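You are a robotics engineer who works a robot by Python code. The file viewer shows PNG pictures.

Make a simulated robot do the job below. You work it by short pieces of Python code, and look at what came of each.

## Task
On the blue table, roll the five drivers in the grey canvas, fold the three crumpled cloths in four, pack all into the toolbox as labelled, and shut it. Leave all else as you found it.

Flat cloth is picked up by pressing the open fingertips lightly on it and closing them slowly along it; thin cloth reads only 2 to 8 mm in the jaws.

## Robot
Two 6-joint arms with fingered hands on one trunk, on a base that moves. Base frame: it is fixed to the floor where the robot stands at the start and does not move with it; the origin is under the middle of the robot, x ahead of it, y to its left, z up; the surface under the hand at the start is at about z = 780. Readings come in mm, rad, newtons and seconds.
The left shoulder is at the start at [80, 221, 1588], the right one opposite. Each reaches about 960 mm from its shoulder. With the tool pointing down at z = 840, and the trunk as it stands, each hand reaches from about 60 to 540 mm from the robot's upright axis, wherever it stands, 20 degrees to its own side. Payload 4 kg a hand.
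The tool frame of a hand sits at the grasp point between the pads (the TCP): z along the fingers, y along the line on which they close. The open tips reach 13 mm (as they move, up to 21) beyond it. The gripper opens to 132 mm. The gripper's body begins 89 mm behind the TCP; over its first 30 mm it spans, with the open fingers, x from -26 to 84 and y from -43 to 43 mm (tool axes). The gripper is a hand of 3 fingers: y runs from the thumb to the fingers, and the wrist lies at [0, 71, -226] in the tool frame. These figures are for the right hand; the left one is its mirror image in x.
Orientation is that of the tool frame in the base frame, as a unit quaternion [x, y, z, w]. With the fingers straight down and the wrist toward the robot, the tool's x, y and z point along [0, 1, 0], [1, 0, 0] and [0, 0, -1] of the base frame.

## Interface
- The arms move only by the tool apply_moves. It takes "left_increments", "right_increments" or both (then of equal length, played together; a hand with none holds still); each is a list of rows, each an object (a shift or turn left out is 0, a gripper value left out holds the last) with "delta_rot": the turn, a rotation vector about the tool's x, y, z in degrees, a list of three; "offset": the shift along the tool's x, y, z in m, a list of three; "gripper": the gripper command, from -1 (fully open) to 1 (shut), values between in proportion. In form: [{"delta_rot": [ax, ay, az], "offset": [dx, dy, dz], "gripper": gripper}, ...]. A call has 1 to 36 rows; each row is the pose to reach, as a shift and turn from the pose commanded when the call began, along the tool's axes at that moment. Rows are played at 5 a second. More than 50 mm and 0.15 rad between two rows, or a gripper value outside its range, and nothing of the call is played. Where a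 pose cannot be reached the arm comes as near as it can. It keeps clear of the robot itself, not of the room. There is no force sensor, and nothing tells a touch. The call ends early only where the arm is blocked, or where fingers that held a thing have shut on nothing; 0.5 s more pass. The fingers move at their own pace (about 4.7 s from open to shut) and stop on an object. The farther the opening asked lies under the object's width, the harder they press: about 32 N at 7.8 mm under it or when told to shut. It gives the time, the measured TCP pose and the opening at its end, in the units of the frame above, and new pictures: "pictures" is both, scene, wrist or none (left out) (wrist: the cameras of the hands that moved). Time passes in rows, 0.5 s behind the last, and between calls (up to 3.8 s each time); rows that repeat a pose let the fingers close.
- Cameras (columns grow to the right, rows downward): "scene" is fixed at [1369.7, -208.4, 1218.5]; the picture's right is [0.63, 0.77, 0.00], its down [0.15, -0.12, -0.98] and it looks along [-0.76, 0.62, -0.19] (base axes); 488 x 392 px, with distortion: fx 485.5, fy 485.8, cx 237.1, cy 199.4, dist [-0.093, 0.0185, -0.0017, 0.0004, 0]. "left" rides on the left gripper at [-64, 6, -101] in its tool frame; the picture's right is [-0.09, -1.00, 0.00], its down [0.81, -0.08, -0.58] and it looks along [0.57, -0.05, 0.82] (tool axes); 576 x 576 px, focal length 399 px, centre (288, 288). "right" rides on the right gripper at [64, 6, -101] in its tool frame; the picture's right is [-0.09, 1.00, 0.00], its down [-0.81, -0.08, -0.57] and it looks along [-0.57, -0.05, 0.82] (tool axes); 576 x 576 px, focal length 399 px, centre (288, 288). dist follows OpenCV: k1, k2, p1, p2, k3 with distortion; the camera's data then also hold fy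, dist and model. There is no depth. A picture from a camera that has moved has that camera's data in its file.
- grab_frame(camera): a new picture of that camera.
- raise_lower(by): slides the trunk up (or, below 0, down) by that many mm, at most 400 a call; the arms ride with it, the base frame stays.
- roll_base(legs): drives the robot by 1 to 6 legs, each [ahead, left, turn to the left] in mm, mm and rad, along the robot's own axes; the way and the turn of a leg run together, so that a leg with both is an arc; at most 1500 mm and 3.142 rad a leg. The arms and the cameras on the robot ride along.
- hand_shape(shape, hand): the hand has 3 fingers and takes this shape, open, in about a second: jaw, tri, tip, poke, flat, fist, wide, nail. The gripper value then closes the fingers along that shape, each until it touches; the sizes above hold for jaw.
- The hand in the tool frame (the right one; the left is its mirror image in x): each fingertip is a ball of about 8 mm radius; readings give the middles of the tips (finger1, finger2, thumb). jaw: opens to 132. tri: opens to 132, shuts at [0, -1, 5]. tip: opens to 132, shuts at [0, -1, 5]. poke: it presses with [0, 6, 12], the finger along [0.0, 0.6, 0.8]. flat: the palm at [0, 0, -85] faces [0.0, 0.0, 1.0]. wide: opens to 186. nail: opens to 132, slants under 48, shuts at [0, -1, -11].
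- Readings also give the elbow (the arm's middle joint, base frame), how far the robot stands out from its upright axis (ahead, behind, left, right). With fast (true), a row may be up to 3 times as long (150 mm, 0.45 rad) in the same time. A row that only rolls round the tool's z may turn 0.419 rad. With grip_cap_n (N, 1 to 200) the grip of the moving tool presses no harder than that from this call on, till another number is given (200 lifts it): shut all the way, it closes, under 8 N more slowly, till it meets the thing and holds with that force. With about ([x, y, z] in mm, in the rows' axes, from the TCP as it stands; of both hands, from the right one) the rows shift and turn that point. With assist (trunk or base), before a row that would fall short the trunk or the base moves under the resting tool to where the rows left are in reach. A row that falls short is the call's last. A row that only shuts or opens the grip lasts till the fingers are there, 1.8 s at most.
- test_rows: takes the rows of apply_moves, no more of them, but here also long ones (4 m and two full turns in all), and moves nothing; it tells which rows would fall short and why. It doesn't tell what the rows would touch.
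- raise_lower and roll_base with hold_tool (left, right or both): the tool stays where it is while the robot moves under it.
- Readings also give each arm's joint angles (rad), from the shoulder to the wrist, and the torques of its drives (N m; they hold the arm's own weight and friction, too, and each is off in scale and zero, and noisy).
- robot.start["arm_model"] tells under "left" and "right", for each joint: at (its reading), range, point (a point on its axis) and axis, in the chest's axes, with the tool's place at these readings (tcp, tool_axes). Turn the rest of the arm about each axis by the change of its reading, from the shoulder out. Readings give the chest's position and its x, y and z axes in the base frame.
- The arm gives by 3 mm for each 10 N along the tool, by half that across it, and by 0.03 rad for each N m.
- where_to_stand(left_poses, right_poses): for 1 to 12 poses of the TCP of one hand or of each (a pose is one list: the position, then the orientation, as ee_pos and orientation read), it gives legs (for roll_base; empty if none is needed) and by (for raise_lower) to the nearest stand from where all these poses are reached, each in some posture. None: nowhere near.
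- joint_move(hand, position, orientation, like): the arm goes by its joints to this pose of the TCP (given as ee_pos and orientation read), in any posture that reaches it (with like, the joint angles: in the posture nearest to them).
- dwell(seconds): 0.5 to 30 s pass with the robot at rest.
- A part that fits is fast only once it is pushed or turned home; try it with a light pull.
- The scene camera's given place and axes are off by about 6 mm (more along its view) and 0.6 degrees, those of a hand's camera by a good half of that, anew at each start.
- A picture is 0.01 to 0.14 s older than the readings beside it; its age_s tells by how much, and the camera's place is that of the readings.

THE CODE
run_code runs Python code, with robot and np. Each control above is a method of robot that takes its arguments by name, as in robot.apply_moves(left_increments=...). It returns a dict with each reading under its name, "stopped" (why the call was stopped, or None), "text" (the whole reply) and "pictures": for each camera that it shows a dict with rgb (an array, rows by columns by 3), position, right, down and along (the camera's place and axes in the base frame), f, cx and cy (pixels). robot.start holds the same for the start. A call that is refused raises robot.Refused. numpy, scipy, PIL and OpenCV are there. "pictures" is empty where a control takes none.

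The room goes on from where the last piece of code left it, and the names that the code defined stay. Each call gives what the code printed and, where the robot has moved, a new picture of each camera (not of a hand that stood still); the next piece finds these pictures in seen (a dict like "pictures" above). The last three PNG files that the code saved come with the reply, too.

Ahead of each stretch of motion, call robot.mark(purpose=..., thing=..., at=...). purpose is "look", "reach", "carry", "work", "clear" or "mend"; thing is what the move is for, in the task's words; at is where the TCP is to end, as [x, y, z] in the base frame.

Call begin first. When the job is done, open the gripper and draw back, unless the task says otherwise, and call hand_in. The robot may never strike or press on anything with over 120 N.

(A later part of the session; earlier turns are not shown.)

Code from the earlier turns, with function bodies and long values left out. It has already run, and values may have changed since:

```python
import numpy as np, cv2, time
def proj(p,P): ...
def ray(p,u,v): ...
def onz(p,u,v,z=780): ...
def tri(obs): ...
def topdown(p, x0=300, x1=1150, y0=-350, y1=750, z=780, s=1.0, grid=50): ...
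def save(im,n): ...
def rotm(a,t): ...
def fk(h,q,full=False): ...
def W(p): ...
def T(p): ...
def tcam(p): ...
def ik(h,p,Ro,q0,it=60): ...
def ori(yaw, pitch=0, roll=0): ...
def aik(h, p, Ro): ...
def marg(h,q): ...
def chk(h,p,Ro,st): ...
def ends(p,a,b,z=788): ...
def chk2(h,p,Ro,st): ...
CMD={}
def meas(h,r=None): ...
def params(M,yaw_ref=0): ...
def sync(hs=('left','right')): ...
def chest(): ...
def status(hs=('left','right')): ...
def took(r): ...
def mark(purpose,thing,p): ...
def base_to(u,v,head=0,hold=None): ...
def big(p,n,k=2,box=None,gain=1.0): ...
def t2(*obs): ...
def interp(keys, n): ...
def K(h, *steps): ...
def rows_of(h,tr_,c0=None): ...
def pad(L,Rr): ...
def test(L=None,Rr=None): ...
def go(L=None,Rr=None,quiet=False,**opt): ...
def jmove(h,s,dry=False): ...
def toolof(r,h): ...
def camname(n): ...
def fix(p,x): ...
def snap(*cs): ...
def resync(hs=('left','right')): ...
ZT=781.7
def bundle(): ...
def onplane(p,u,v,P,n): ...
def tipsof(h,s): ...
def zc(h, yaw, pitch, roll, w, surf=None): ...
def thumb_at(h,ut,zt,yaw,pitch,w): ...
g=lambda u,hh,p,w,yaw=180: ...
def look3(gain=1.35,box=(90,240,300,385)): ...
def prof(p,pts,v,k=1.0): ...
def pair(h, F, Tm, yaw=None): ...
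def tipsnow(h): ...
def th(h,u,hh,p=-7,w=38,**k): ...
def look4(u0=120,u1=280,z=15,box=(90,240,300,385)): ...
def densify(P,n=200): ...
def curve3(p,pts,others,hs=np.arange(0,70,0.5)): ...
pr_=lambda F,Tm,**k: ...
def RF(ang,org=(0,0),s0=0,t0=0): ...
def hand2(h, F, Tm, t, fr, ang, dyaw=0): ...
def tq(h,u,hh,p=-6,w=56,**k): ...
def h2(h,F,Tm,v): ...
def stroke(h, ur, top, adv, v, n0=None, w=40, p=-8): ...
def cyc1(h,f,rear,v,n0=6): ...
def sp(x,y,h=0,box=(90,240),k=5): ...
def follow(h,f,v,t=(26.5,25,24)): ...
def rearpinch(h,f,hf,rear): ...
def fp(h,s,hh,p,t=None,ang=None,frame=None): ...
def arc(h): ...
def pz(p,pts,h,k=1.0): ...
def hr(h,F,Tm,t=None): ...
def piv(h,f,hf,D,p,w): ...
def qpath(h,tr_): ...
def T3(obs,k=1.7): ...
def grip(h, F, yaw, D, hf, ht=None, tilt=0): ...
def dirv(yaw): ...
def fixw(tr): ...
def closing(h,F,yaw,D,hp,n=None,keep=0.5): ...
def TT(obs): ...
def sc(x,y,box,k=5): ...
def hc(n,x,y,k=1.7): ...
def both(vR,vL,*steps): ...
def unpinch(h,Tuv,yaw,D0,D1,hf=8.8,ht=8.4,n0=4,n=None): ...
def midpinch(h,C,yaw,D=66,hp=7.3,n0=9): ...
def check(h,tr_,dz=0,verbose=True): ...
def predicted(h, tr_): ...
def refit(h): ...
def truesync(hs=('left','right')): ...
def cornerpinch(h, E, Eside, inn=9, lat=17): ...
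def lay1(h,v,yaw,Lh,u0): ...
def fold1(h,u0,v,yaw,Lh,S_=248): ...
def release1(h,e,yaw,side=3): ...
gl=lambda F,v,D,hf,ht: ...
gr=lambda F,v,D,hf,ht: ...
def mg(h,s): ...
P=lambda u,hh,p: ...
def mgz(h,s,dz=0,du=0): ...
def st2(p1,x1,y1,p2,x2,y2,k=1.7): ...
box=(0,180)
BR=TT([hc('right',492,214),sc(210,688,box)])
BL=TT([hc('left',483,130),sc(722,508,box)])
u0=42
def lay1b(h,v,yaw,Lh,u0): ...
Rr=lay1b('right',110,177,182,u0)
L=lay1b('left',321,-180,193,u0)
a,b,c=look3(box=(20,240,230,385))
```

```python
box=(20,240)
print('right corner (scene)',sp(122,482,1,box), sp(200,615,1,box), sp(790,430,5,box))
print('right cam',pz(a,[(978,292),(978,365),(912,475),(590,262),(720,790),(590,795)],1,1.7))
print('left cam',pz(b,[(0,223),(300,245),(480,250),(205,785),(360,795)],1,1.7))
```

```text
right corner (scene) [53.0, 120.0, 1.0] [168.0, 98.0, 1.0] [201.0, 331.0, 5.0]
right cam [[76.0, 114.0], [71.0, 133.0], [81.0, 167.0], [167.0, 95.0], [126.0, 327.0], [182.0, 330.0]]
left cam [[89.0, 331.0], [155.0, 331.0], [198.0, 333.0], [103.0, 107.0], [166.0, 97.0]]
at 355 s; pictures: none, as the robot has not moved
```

```python
print(CMD)
truesync(['left','right']);print(CMD);status(['left','right'])
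```

```text
{'left': array([ 193.2,  321. ,  852.5, -180. ,    5. ,    0. ,    0. ]), 'right': array([188.8, 110. , 845.9, 177. ,   5. ,   0. ,   0. ])}
left shift [-0.7 -0.1  2. ] [ 0.  -0.   0.1]
right shift [-1.2 -0.2  2.7] [-0.1  0.2 -0. ]
{'left': array([ 192.5,  320.9,  854.5, -179.9,    5. ,    0. ,    0. ]), 'right': array([187.6, 109.8, 848.6, 177. ,   4.8,  -0.1,   0. ])}
left: at [193.4 320.6 854.5] ang [-179.9    4.7   -0.1] err [ 1.  -0.3 -0. ] [ 0.1 -0.3 -0.1] w 8.7 (cmd 0) tips [[-12.2, 5.6, 1.7], [11.8, 5.8, 3.4], [0.6, -5.7, -0.1]]
    q [-0.511, -0.026, 0.0, 1.78, -0.401, -1.075, -2.562] tq [-2.54, 13.19, 0.57, 9.81, -0.46, 0.45, 0.06]
right: at [187.7 110.1 848.8] ang [177.    4.7  -0.1] err [0.1 0.3 0.2] [ 0.  -0.1 -0. ] w 7.7 (cmd 0) tips [[11.8, 7.6, 3.3], [-12.2, 6.8, 3.5], [0.1, -5.6, -0.2]]
    q [-0.166, -0.157, 0.0, 1.894, -0.183, -0.976, -2.88] tq [1.38, 4.23, -0.01, 7.04, -0.03, 0.42, 0.05]
t 355.4 chest [-298.5  281.5 1425.4] stopped None
at 355 s; pictures: scene
```

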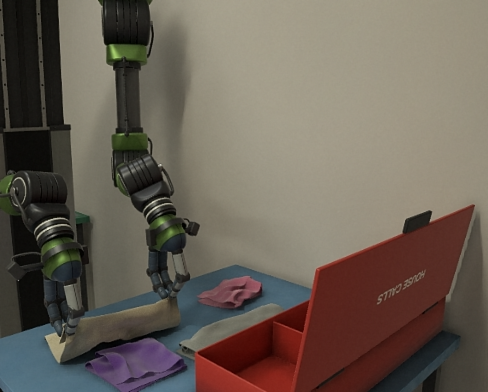

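```python
P=lambda u,v,hh,p,y:dict(p=[u,v,ZT+3+hh],pitch=p,yaw=y,roll=0)
Rr=K('right',(2,P(166,114,62,1,177)),(2,P(138,120,47,-2,178)),(2,P(118,123,28,-3,178)))
L=K('left',(2,P(170,321,68,1,-180)),(2,P(138,321,52,-2,-180)),(2,P(113,321,30,-3,-180)))
mark('work','beige cloth',Rr[-1])
go(L,Rr)
a,b,c=look3(box=(20,240,230,385))
```

```text
left: 6 rows, step 20 mm 0.038 rad, margin 0.42, dq 0.04, elbow v 508, bad []
right: 6 rows, step 17 mm 0.037 rad, margin 0.12, dq 0.04, elbow v 56, bad []
left: at [113.5 321.2 815. ] ang [-179.9   -3.3    0.3] err [0.5 0.2 0.3] [ 0.1 -0.3  0.3] w 8.7 (cmd 0) tips [[-12.2, 5.6, 1.7], [11.8, 5.8, 3.4], [0.6, -5.7, -0.1]]
    q [-0.583, -0.138, 0.0, 1.808, -0.374, -1.141, -2.494] tq [-2.34, 10.74, 0.1, 9.82, -0.25, 0.23, -0.04]
right: at [118.4 123.5 812.9] ang [178.  -3.  -0.] err [0.4 0.5 0.2] [-0. -0. -0.] w 7.7 (cmd 0) tips [[11.8, 7.6, 3.3], [-12.2, 6.8, 3.5], [0.1, -5.6, -0.2]]
    q [-0.229, -0.253, 0.0, 1.904, -0.187, -1.03, -2.833] tq [1.02, 3.52, -0.7, 6.26, 0.08, 0.29, -0.08]
t 357.2 chest [-299.1  281.5 1425.4] stopped None
at 359 s; pictures: scene, right, left, a.png, b.png, c.png
```

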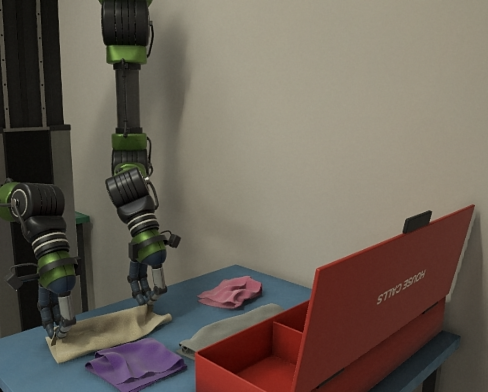

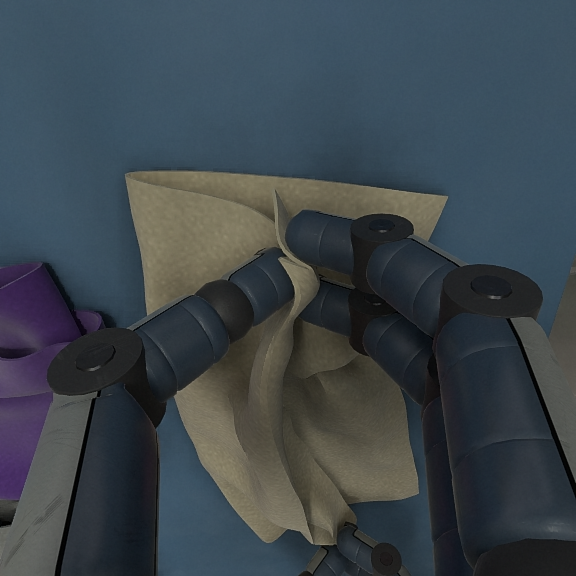

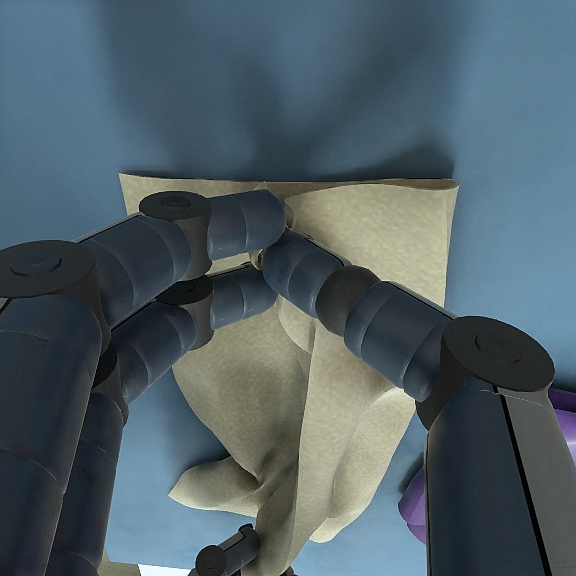

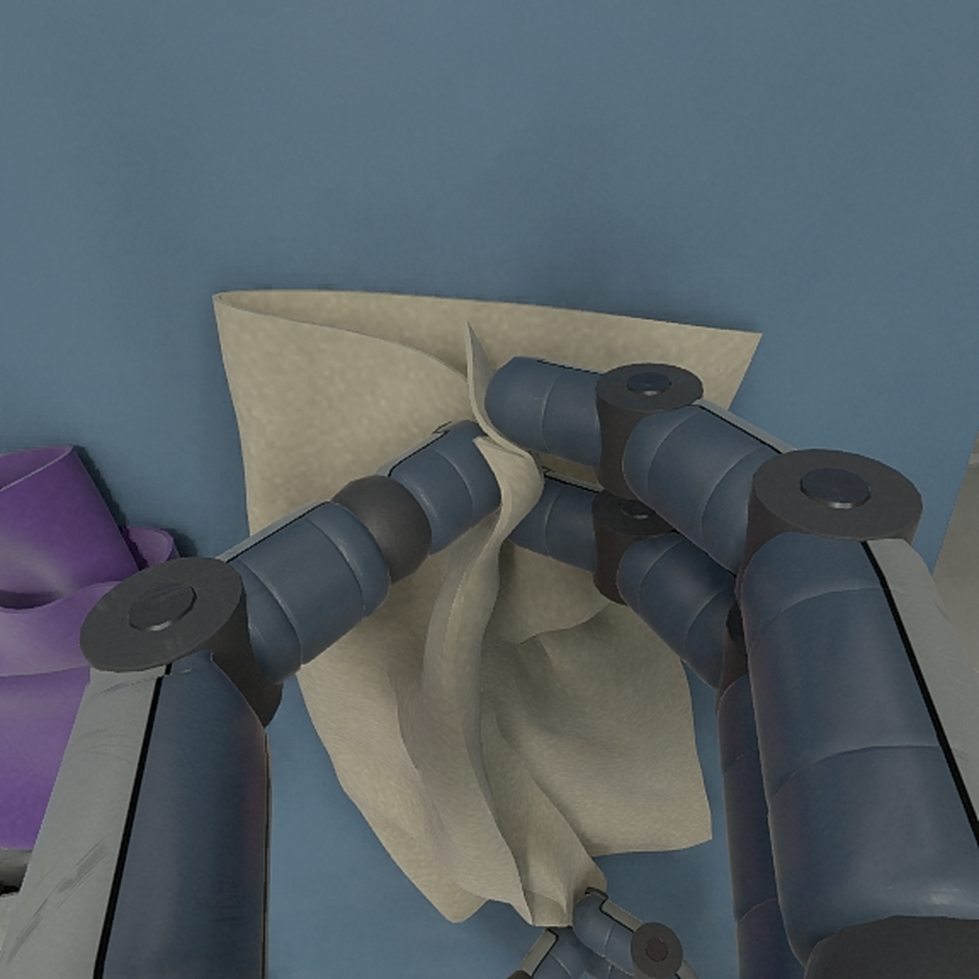

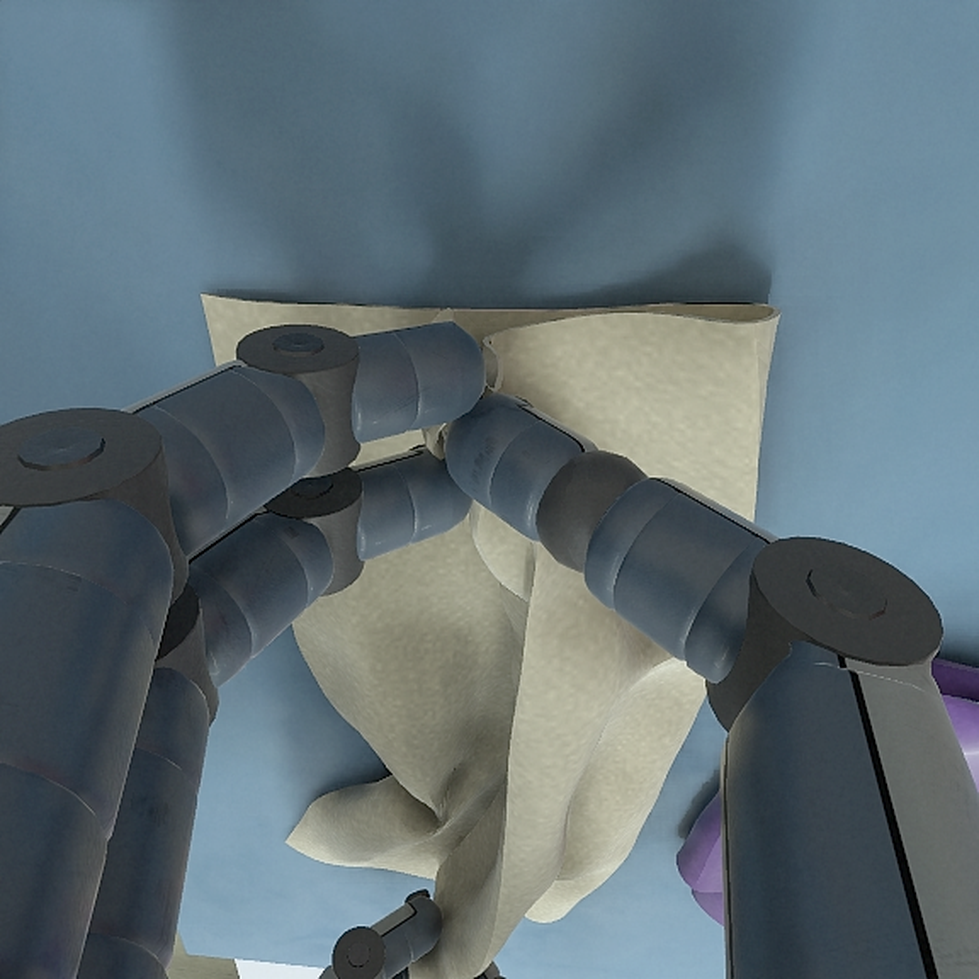

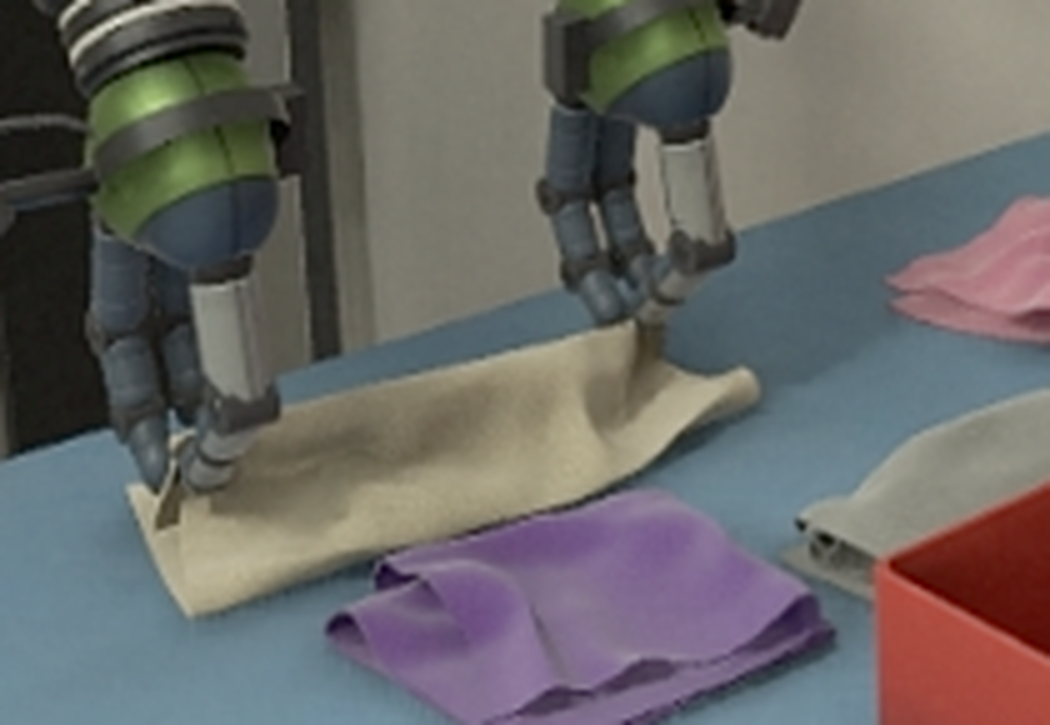

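```python
print('right cam lower',pz(a,[(761,334),(500,305),(240,291),(711,839),(685,680)],1,1.7),'fold',pz(a,[(214,297),(250,520),(300,690),(345,790),(455,920)],4,1.7))
print('left cam lower',pz(b,[(201,294),(500,308),(292,625),(330,700),(390,775),(310,805),(286,843),(430,876)],1,1.7),'fold',pz(b,[(779,314),(756,510),(700,700),(620,870),(545,920)],4,1.7))
print(TT([hc('right',761,334),hc('left',286,843)]),TT([hc('right',711,839),hc('left',201,294)]))
big(b,'b.png',4,(150,330,400,576),gain=1.3)
```

```text
right cam lower [[59.0, 118.0], [113.0, 104.0], [163.0, 93.0], [58.0, 326.0], [71.0, 229.0]] fold [[167.0, 93.0], [178.0, 146.0], [184.0, 207.0], [184.0, 259.0], [164.0, 360.0]]
left cam lower [[56.0, 330.0], [115.0, 334.0], [67.0, 238.0], [77.0, 207.0], [95.0, 172.0], [67.0, 148.0], [57.0, 121.0], [112.0, 108.0]] fold [[168.0, 340.0], [178.0, 295.0], [183.0, 229.0], [180.0, 133.0], [159.0, 89.0]]
([57.4, 119.1, -0.2], [2.7, 1.5]) ([56.1, 329.6, -0.3], [1.7, 3.3])
at 359 s; pictures: b.png
```

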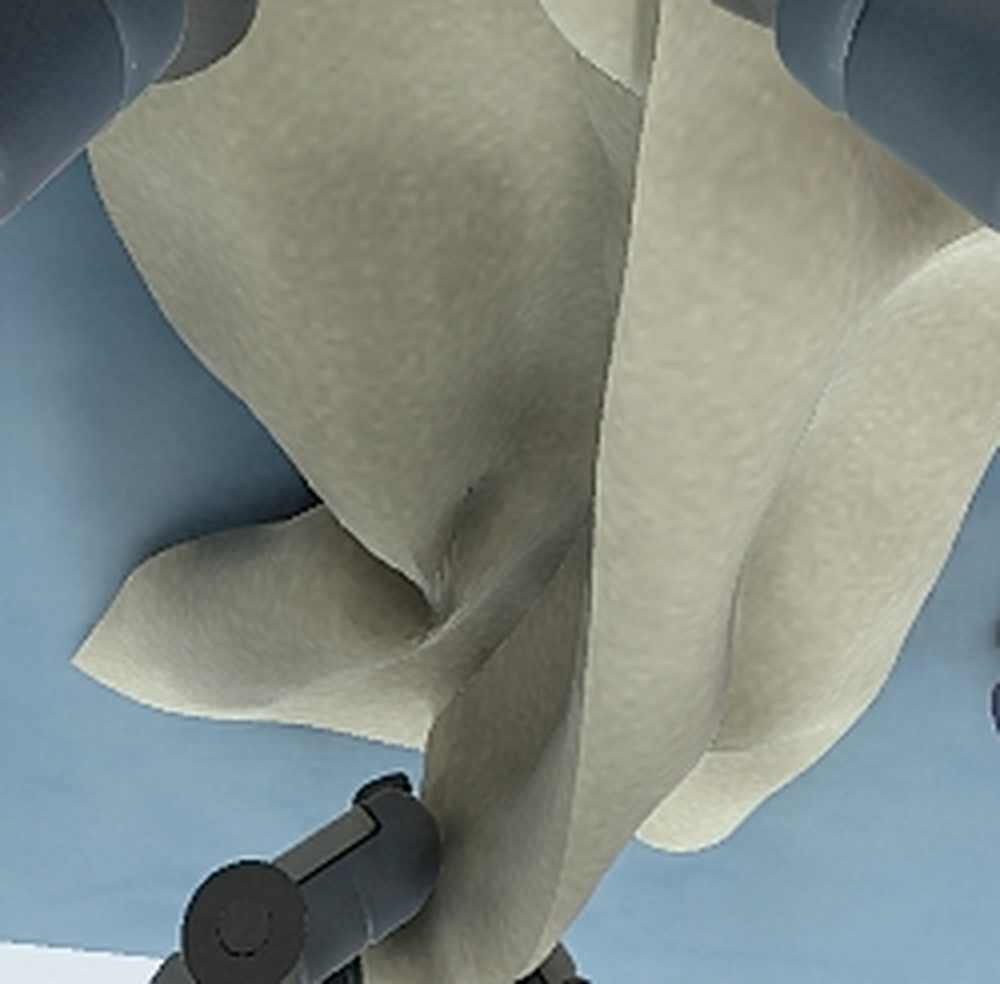

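```python
Rr=K('right',(2,P(116,125,16,-3,178)),(2,P(116,125,8.2,-3,178)),(1,{}),(4,P(114,106,8.2,-3,177)),(1,{}))
L=K('left',(2,P(112,321,17,-3,-180)),(2,P(113,321,8.0,-3,-180)))
go(L,Rr)
print(tipsnow('left'),tipsnow('right'))
a,b,c=look3(box=(20,240,230,385))
```

```text
left: 10 rows, step 7 mm 0.000 rad, margin 0.51, dq 0.02, elbow v 508, bad []
right: 10 rows, step 7 mm 0.006 rad, margin 0.14, dq 0.02, elbow v 49, bad []
left: at [114.1 320.8 794.9] ang [-179.9   -3.2    0. ] err [ 1.1 -0.2  2.2] [ 0.1 -0.2  0. ] w 7.1 (cmd 0) tips [[-11.6, 5.5, 3.2], [11.8, 5.8, 3.4], [-0.3, -3.9, -0.2]]
    q [-0.581, -0.134, 0.0, 1.744, -0.382, -1.084, -2.47] tq [-2.27, 8.62, 0.33, 7.8, -0.45, -0.02, -0.09]
right: at [113.9 107.  793.4] ang [177.1  -3.    0.2] err [-0.1  1.   0.5] [0.1 0.  0.2] w 7.7 (cmd 0) tips [[11.8, 7.6, 3.3], [-12.2, 6.8, 3.5], [0.1, -5.6, -0.2]]
    q [-0.176, -0.269, 0.0, 1.859, -0.164, -0.963, -2.866] tq [2.2, 1.87, -0.14, 5.64, -0.32, 0.12, -0.38]
t 365.8 chest [-299.9  281.8 1425.4] stopped None
[[108.4, 332.4, 10.3], [108.1, 309.0, 10.1], [118.0, 321.1, 13.2]] [[105.6, 95.7, 8.8], [107.6, 119.6, 8.6], [119.5, 106.7, 11.6]]
at 366 s; pictures: scene, right, left, a.png, b.png, c.png
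```

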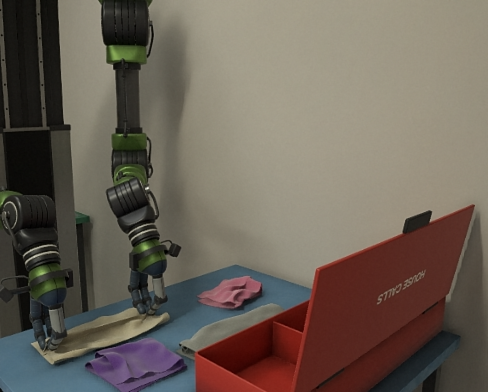

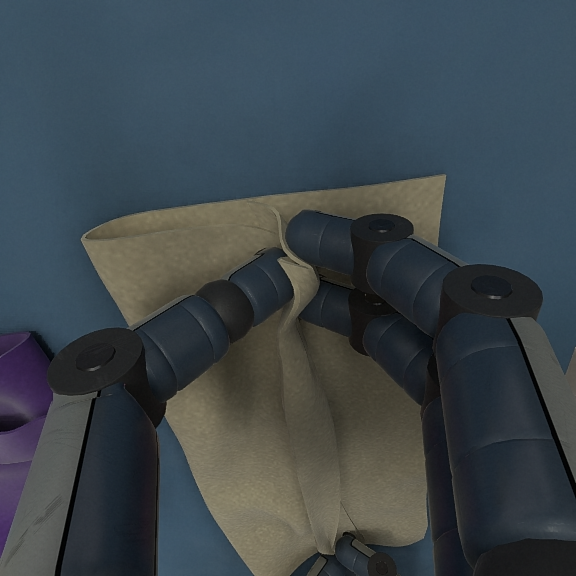

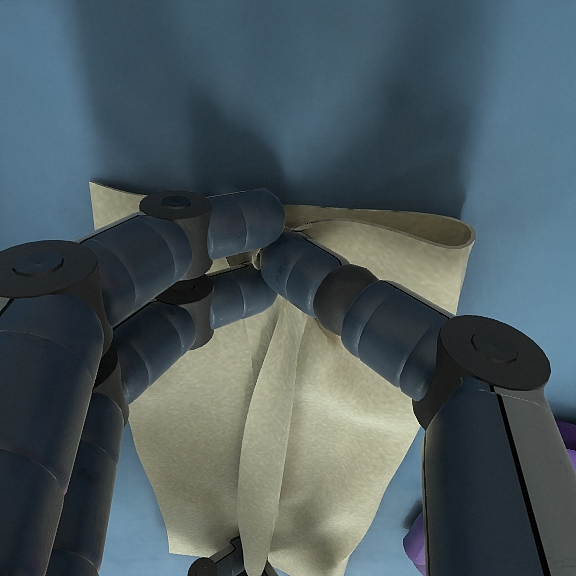

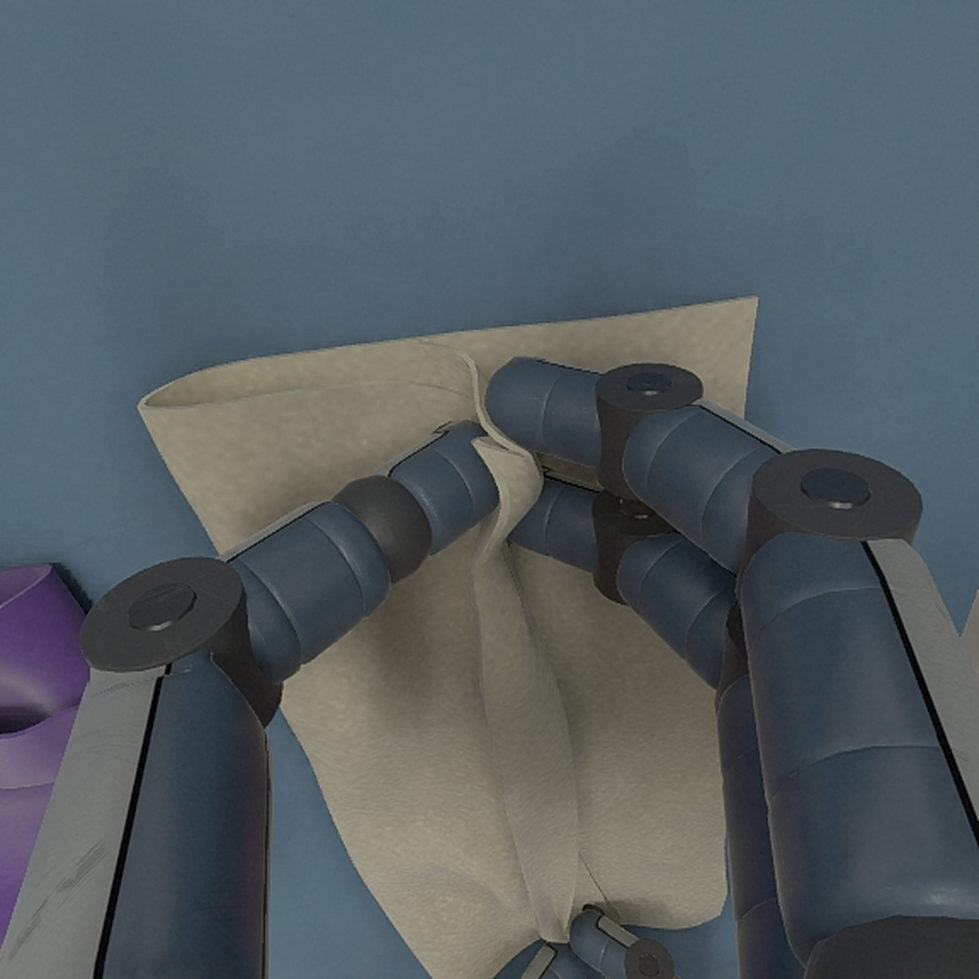

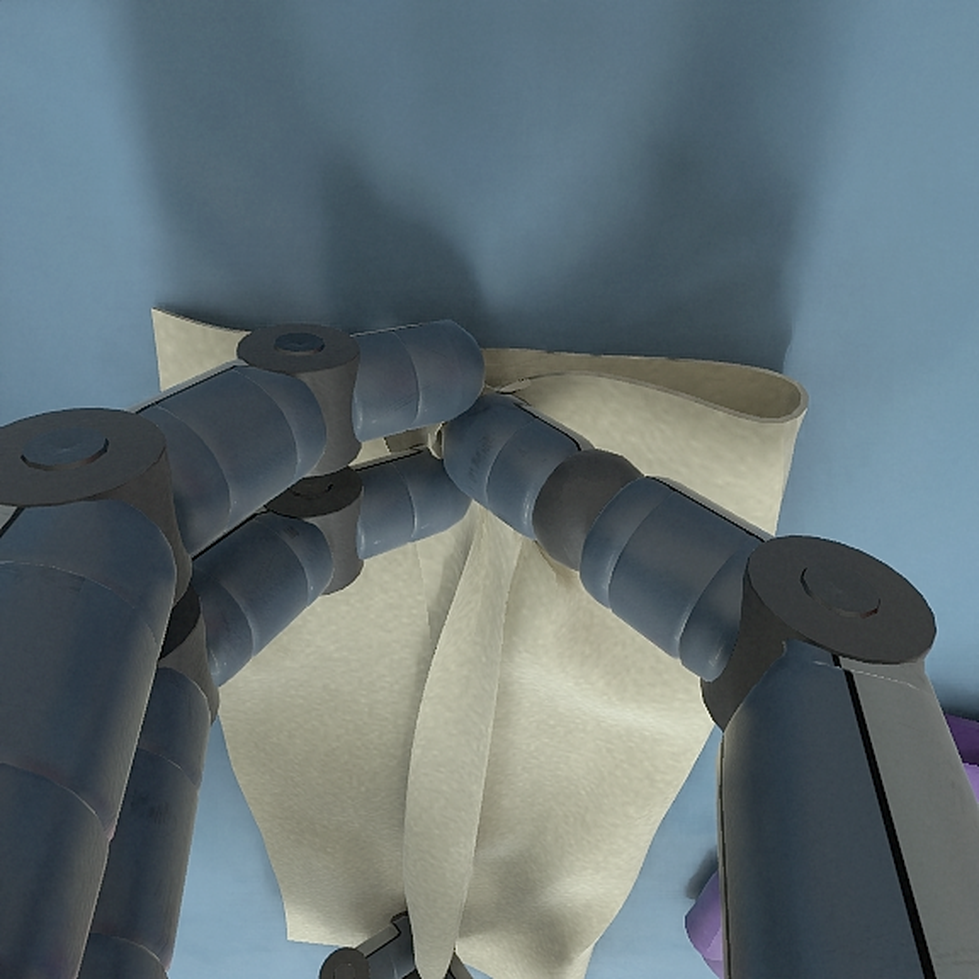

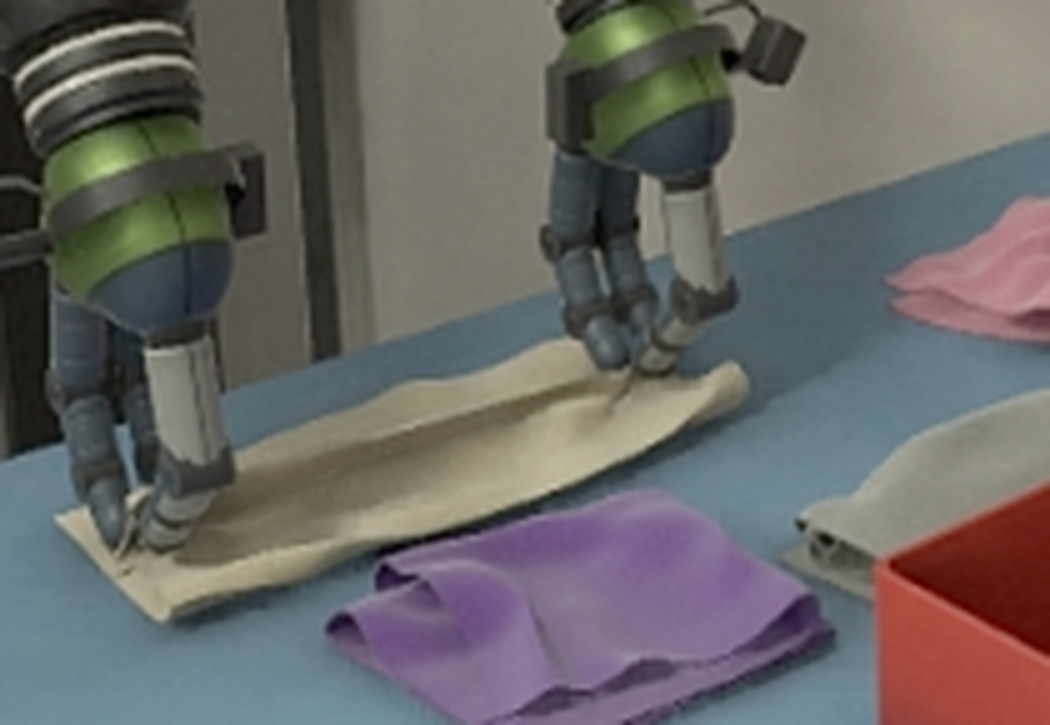

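```python
print('lower',pz(a,[(757,297),(420,337)],1,1.7),pz(b,[(152,308),(288,940)],1,1.7),'fold',pz(a,[(138,404),(290,730)],4,1.7),pz(b,[(807,400)],6,1.7))
Rr=K('right',(3,P(109,108,30,-17,177)),(2,P(101,109,28,-29,177)),(2,P(106,109,17,-29,177)),(2,P(113,108,12,-16,177)),(2,P(116,107,8.4,-3,177)))
print(check('right',Rr))
```

```text
lower [[64.0, 86.0], [124.0, 84.0]] [[57.0, 334.0], [62.0, 89.0]] fold [[175.0, 87.0], [178.0, 182.0]] [[169.0, 333.0]]
right: 11 rows, step 10 mm 0.142 rad, margin 0.04, dq 0.15, elbow v 65, bad []
True
at 366 s; pictures: none, as the robot has not moved
```

```python
mark('mend','beige cloth',Rr[-1])
go(None,Rr)
print(tipsnow('left'),tipsnow('right'))
a,b,c=look3(box=(20,240,230,385))
big(a,'c.png',6,(220,160,380,340),gain=1.7)
```

```text
right: 11 rows, step 10 mm 0.142 rad, margin 0.04, dq 0.15, elbow v 65, bad []
right: at [115.7 107.9 794.7] ang [177.1  -2.9  -0.1] err [-0.3  0.9  1.6] [ 0.1  0.1 -0.1] w 7.7 (cmd 0) tips [[11.8, 7.6, 3.3], [-12.2, 6.8, 3.5], [0.1, -5.6, -0.2]]
    q [-0.182, -0.264, 0.0, 1.859, -0.173, -0.967, -2.859] tq [1.16, 3.08, -0.95, 6.23, -0.27, 0.3, -0.1]
t 368.4 chest [-300.1  281.5 1425.4] stopped None
[[108.3, 332.4, 10.3], [108.0, 309.0, 10.1], [117.9, 321.1, 13.2]] [[107.4, 96.4, 10.1], [109.4, 120.4, 9.8], [121.3, 107.5, 12.9]]
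at 368 s; pictures: scene, a.png, b.png, c.png
```

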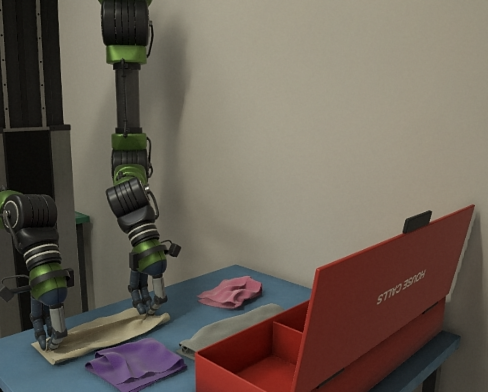

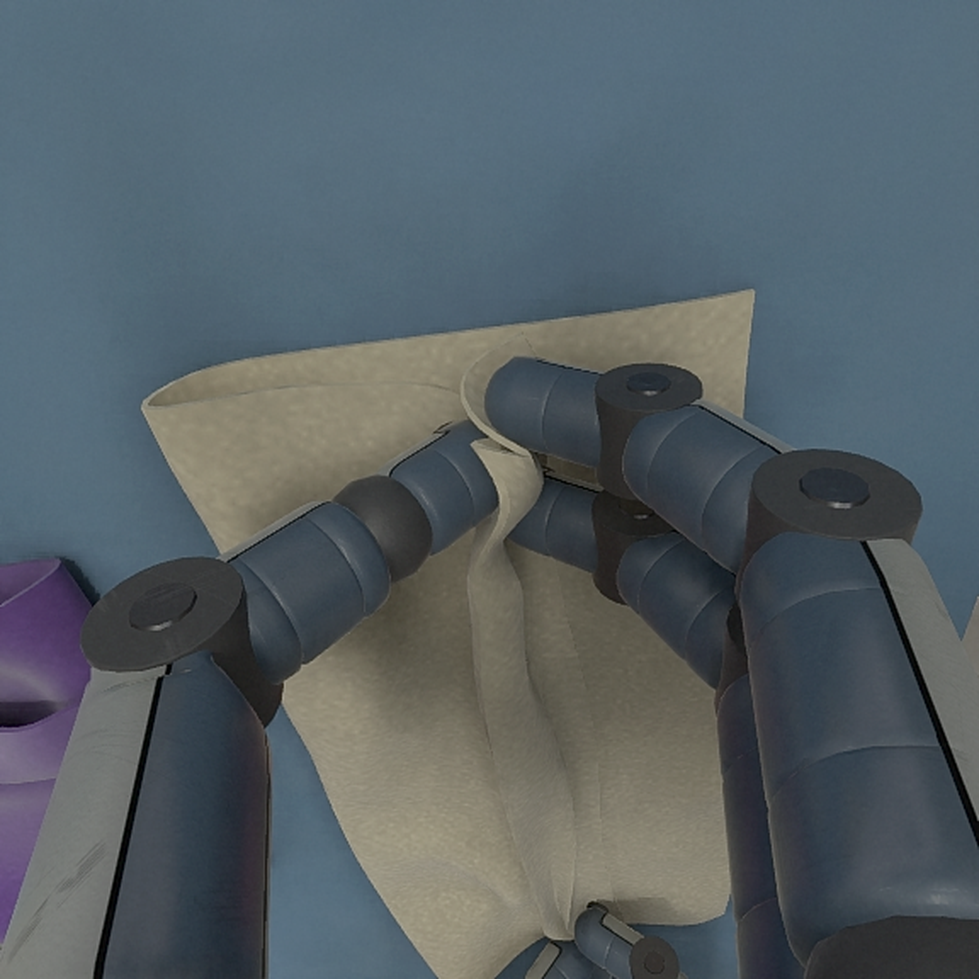

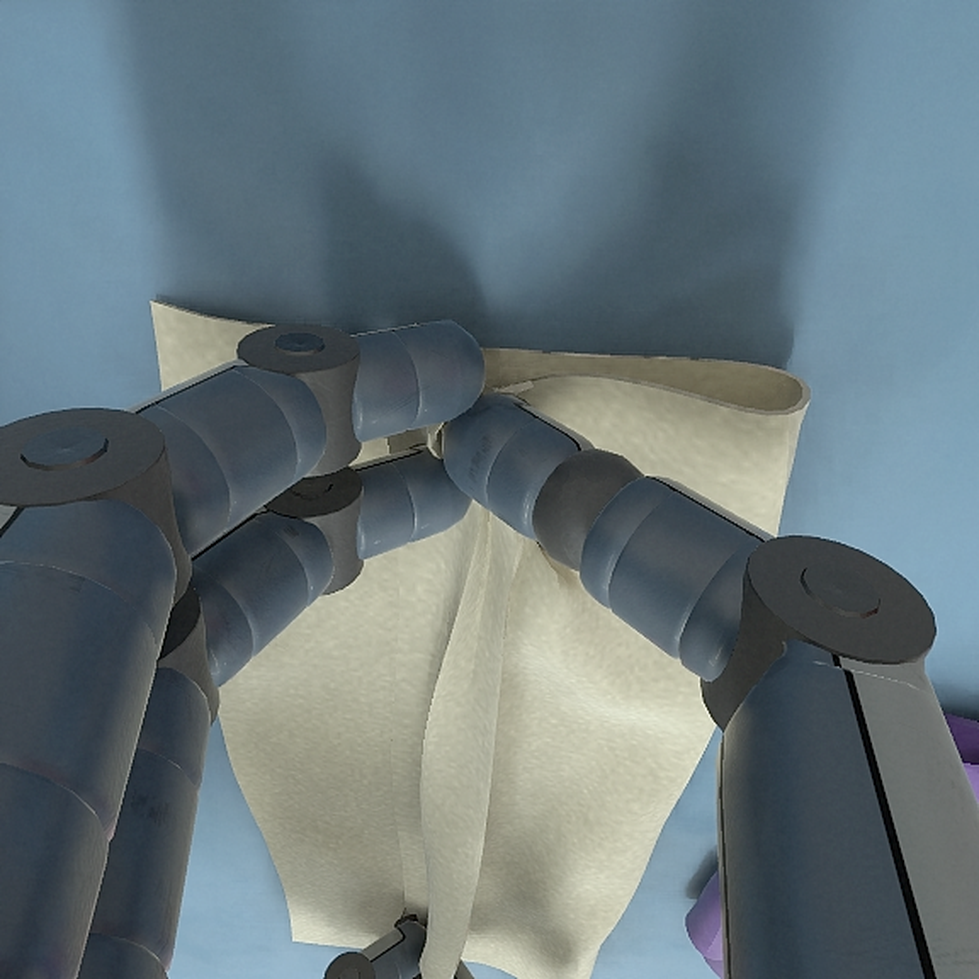

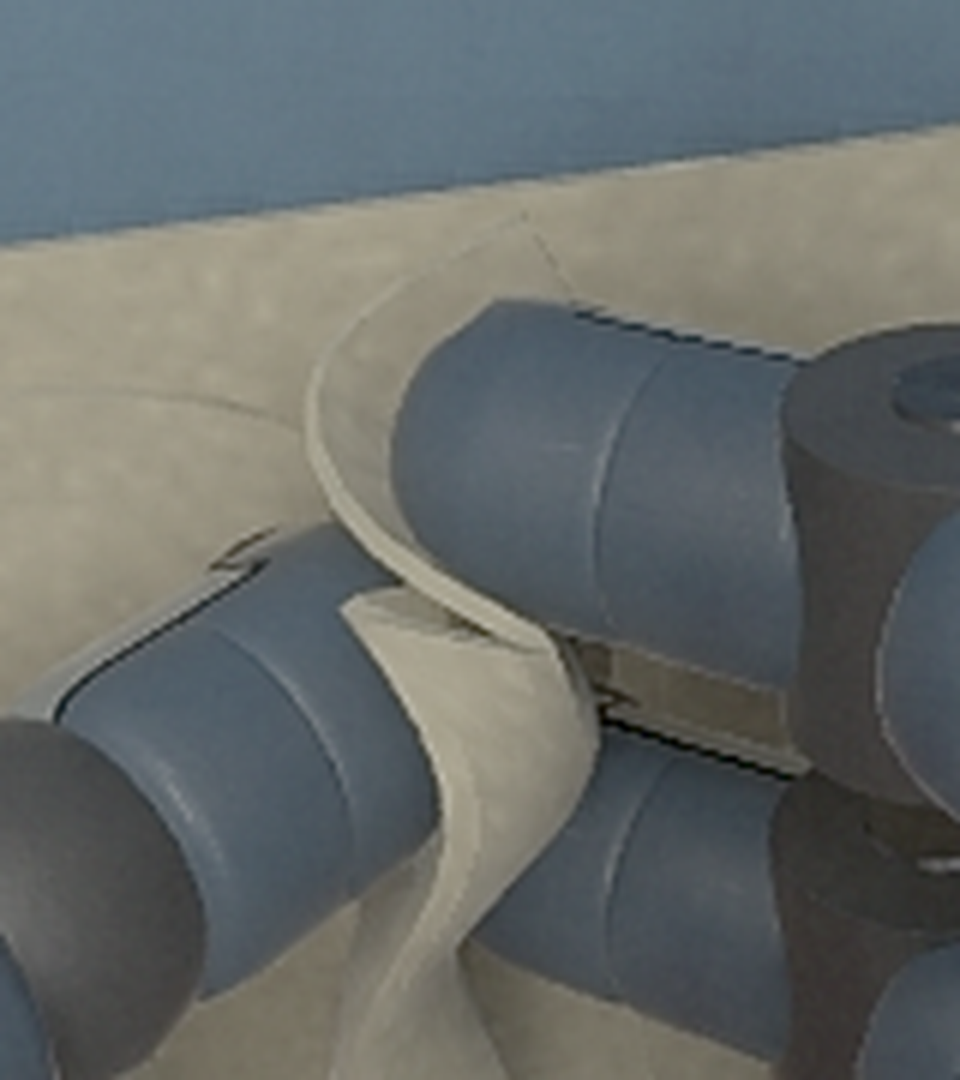

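```python
gl=lambda F,D,hf,ht,v=321:grip('left',[F,v],-180,D,hf,ht)
gr=lambda F,D,hf,ht,v=108:grip('right',[F,v],177,D,hf,ht)
L=K('left',(2,gl(107,26,8.8,13.5)),(3,gl(107,40,8.6,15)),(2,gl(107,40,8.4,8.4)),(1,{}))
Rr=K('right',(2,gr(101,24,8.3,8.6)),(3,gr(88,38,8.2,8.3)),(3,{}))
print(check('left',L),check('right',Rr))
mark('work','beige cloth',Rr[-1])
go(L,Rr)
print(tipsnow('left'),tipsnow('right'))
a,b,c=look3(box=(20,240,230,385))
```

```text
left: 8 rows, step 4 mm 0.110 rad, margin 0.52, dq 0.10, elbow v 525, bad []
right: 8 rows, step 3 mm 0.012 rad, margin 0.15, dq 0.01, elbow v 49, bad []
True True
left: 8 rows, step 4 mm 0.110 rad, margin 0.52, dq 0.10, elbow v 525, bad []
right: 8 rows, step 3 mm 0.012 rad, margin 0.15, dq 0.01, elbow v 49, bad []
left: at [127.8 320.9 796.7] ang [-180.    -1.1   -0. ] err [ 1.1 -0.1  2.2] [ 0.   0.4 -0. ] w 23.6 (cmd 24) tips [[-11.9, 20.7, 5.5], [11.4, 20.1, 4.8], [0.4, -21.2, 4.2]]
    q [-0.574, -0.122, 0.0, 1.731, -0.407, -1.049, -2.463] tq [-2.95, 8.46, -0.03, 7.67, 0.04, 0.16, 0.11]
right: at [107.1 107.6 795.1] ang [177.1  -1.4   0. ] err [0.4 0.6 0.7] [ 0.1 -0.  -0. ] w 10.9 (cmd 22) tips [[11.5, 12.2, 4.3], [-11.6, 10.7, 4.9], [-0.2, -11.7, 2.7]]
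    q [-0.188, -0.302, 0.0, 1.885, -0.187, -0.932, -2.841] tq [-0.11, 2.04, -0.57, 5.82, 0.0, 0.11, -0.02]
t 371.3 chest [-300.1  281.7 1425.5] stopped None
[[107.0, 332.8, 9.9], [107.6, 309.5, 10.6], [148.9, 320.5, 10.4]] [[94.2, 96.7, 9.4], [96.8, 119.7, 8.8], [118.7, 107.2, 10.4]]
at 371 s; pictures: scene, right, left, a.png, b.png, c.png
```

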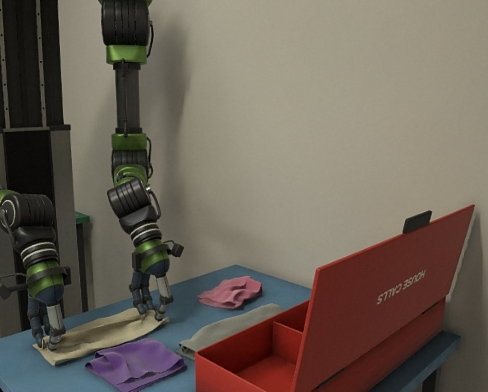

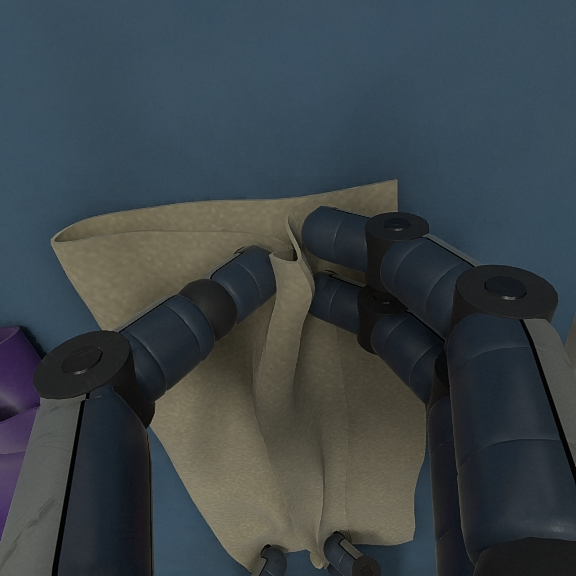

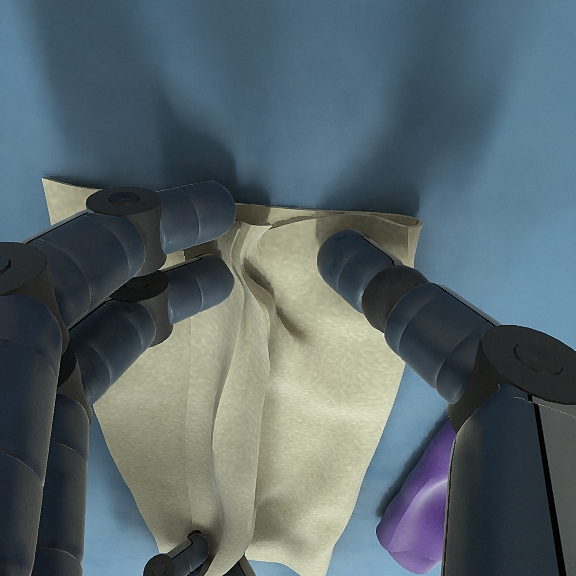

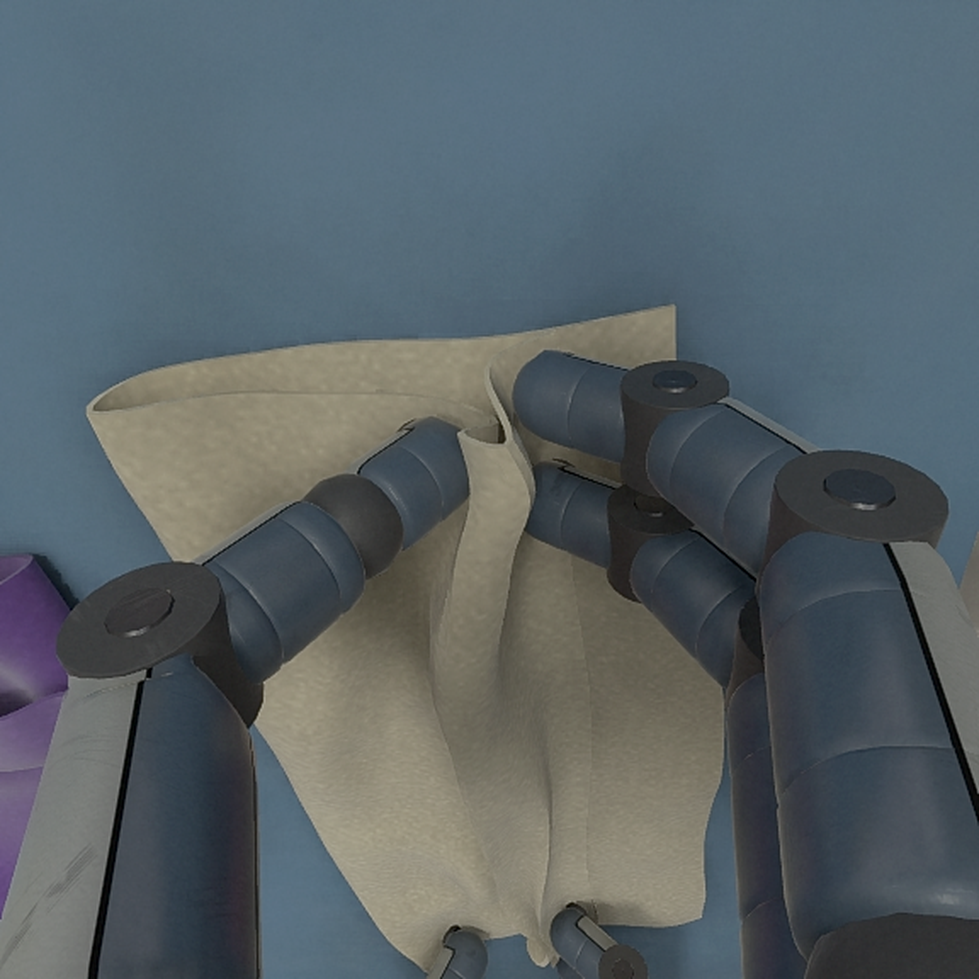

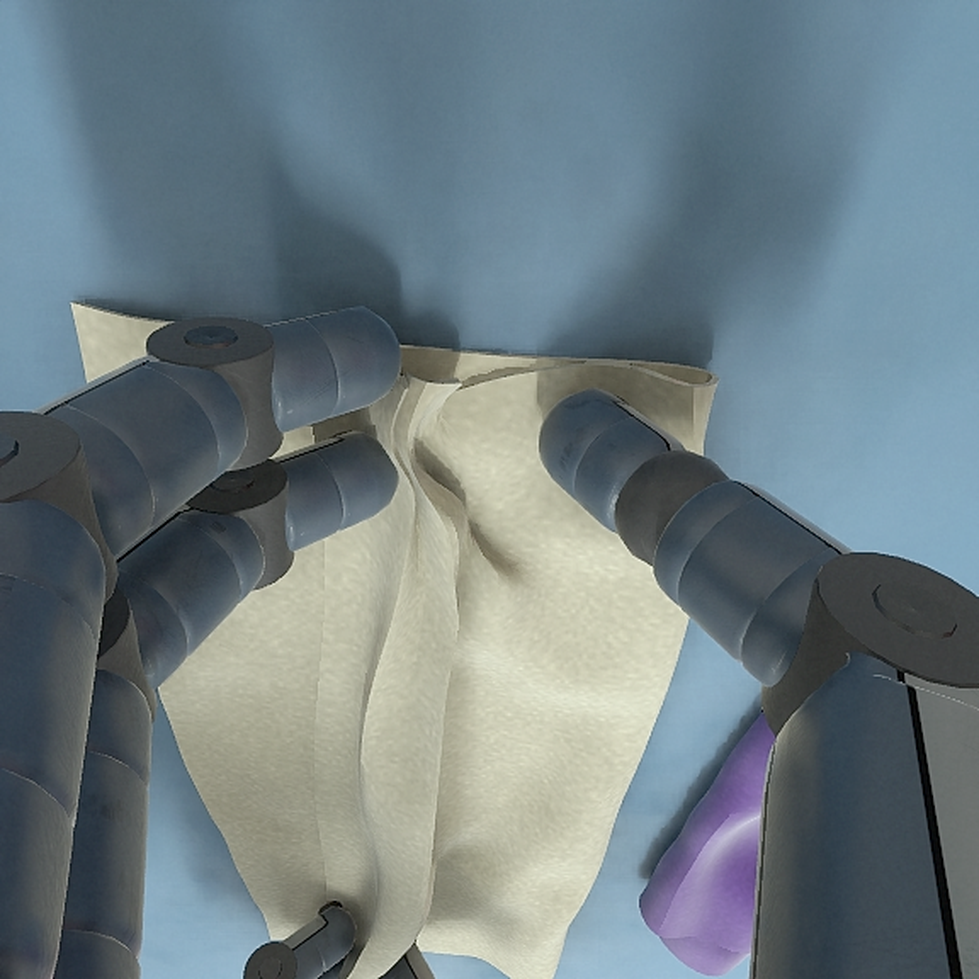

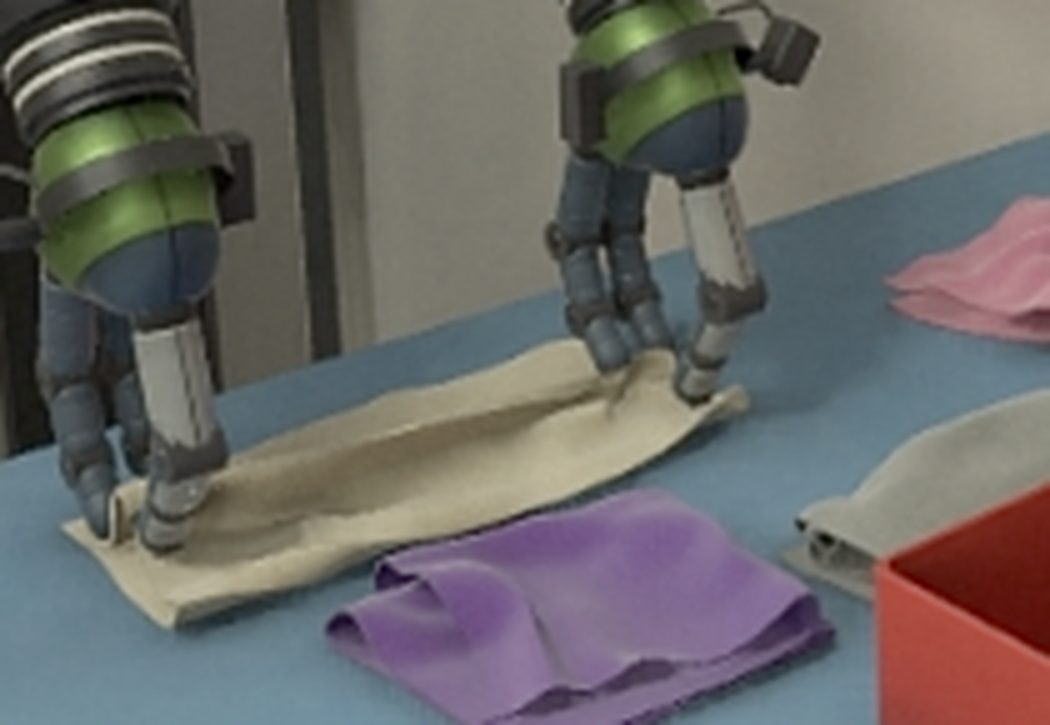

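```python
big(a,'a.png',5,(240,170,420,400),gain=1.7)
print('top edge',pz(a,[(497,362),(530,350),(572,560),(582,640),(588,780),(587,880)],2,1.7),pz(b,[(312,430),(323,545),(315,750),(325,890)],2,1.7))
print('lower',pz(a,[(676,305),(722,720),(702,917)],1,1.7),pz(b,[(70,302),(160,690),(272,935)],1,1.7))
print('fold',pz(a,[(86,408),(255,725),(410,965)],4,1.7),pz(b,[(718,376),(690,620),(620,810)],4,1.7))
```

```text
top edge [[105.0, 92.0], [98.0, 90.0], [95.0, 142.0], [94.0, 168.0], [96.0, 228.0], [101.0, 289.0]] [[98.0, 314.0], [98.0, 286.0], [93.0, 213.0], [92.0, 133.0]]
lower [[72.0, 86.0], [58.0, 208.0], [59.0, 329.0]] [[58.0, 334.0], [54.0, 232.0], [71.0, 93.0]]
fold [[180.0, 88.0], [182.0, 183.0], [174.0, 339.0]] [[169.0, 333.0], [180.0, 275.0], [180.0, 197.0]]
at 371 s; pictures: a.png
```

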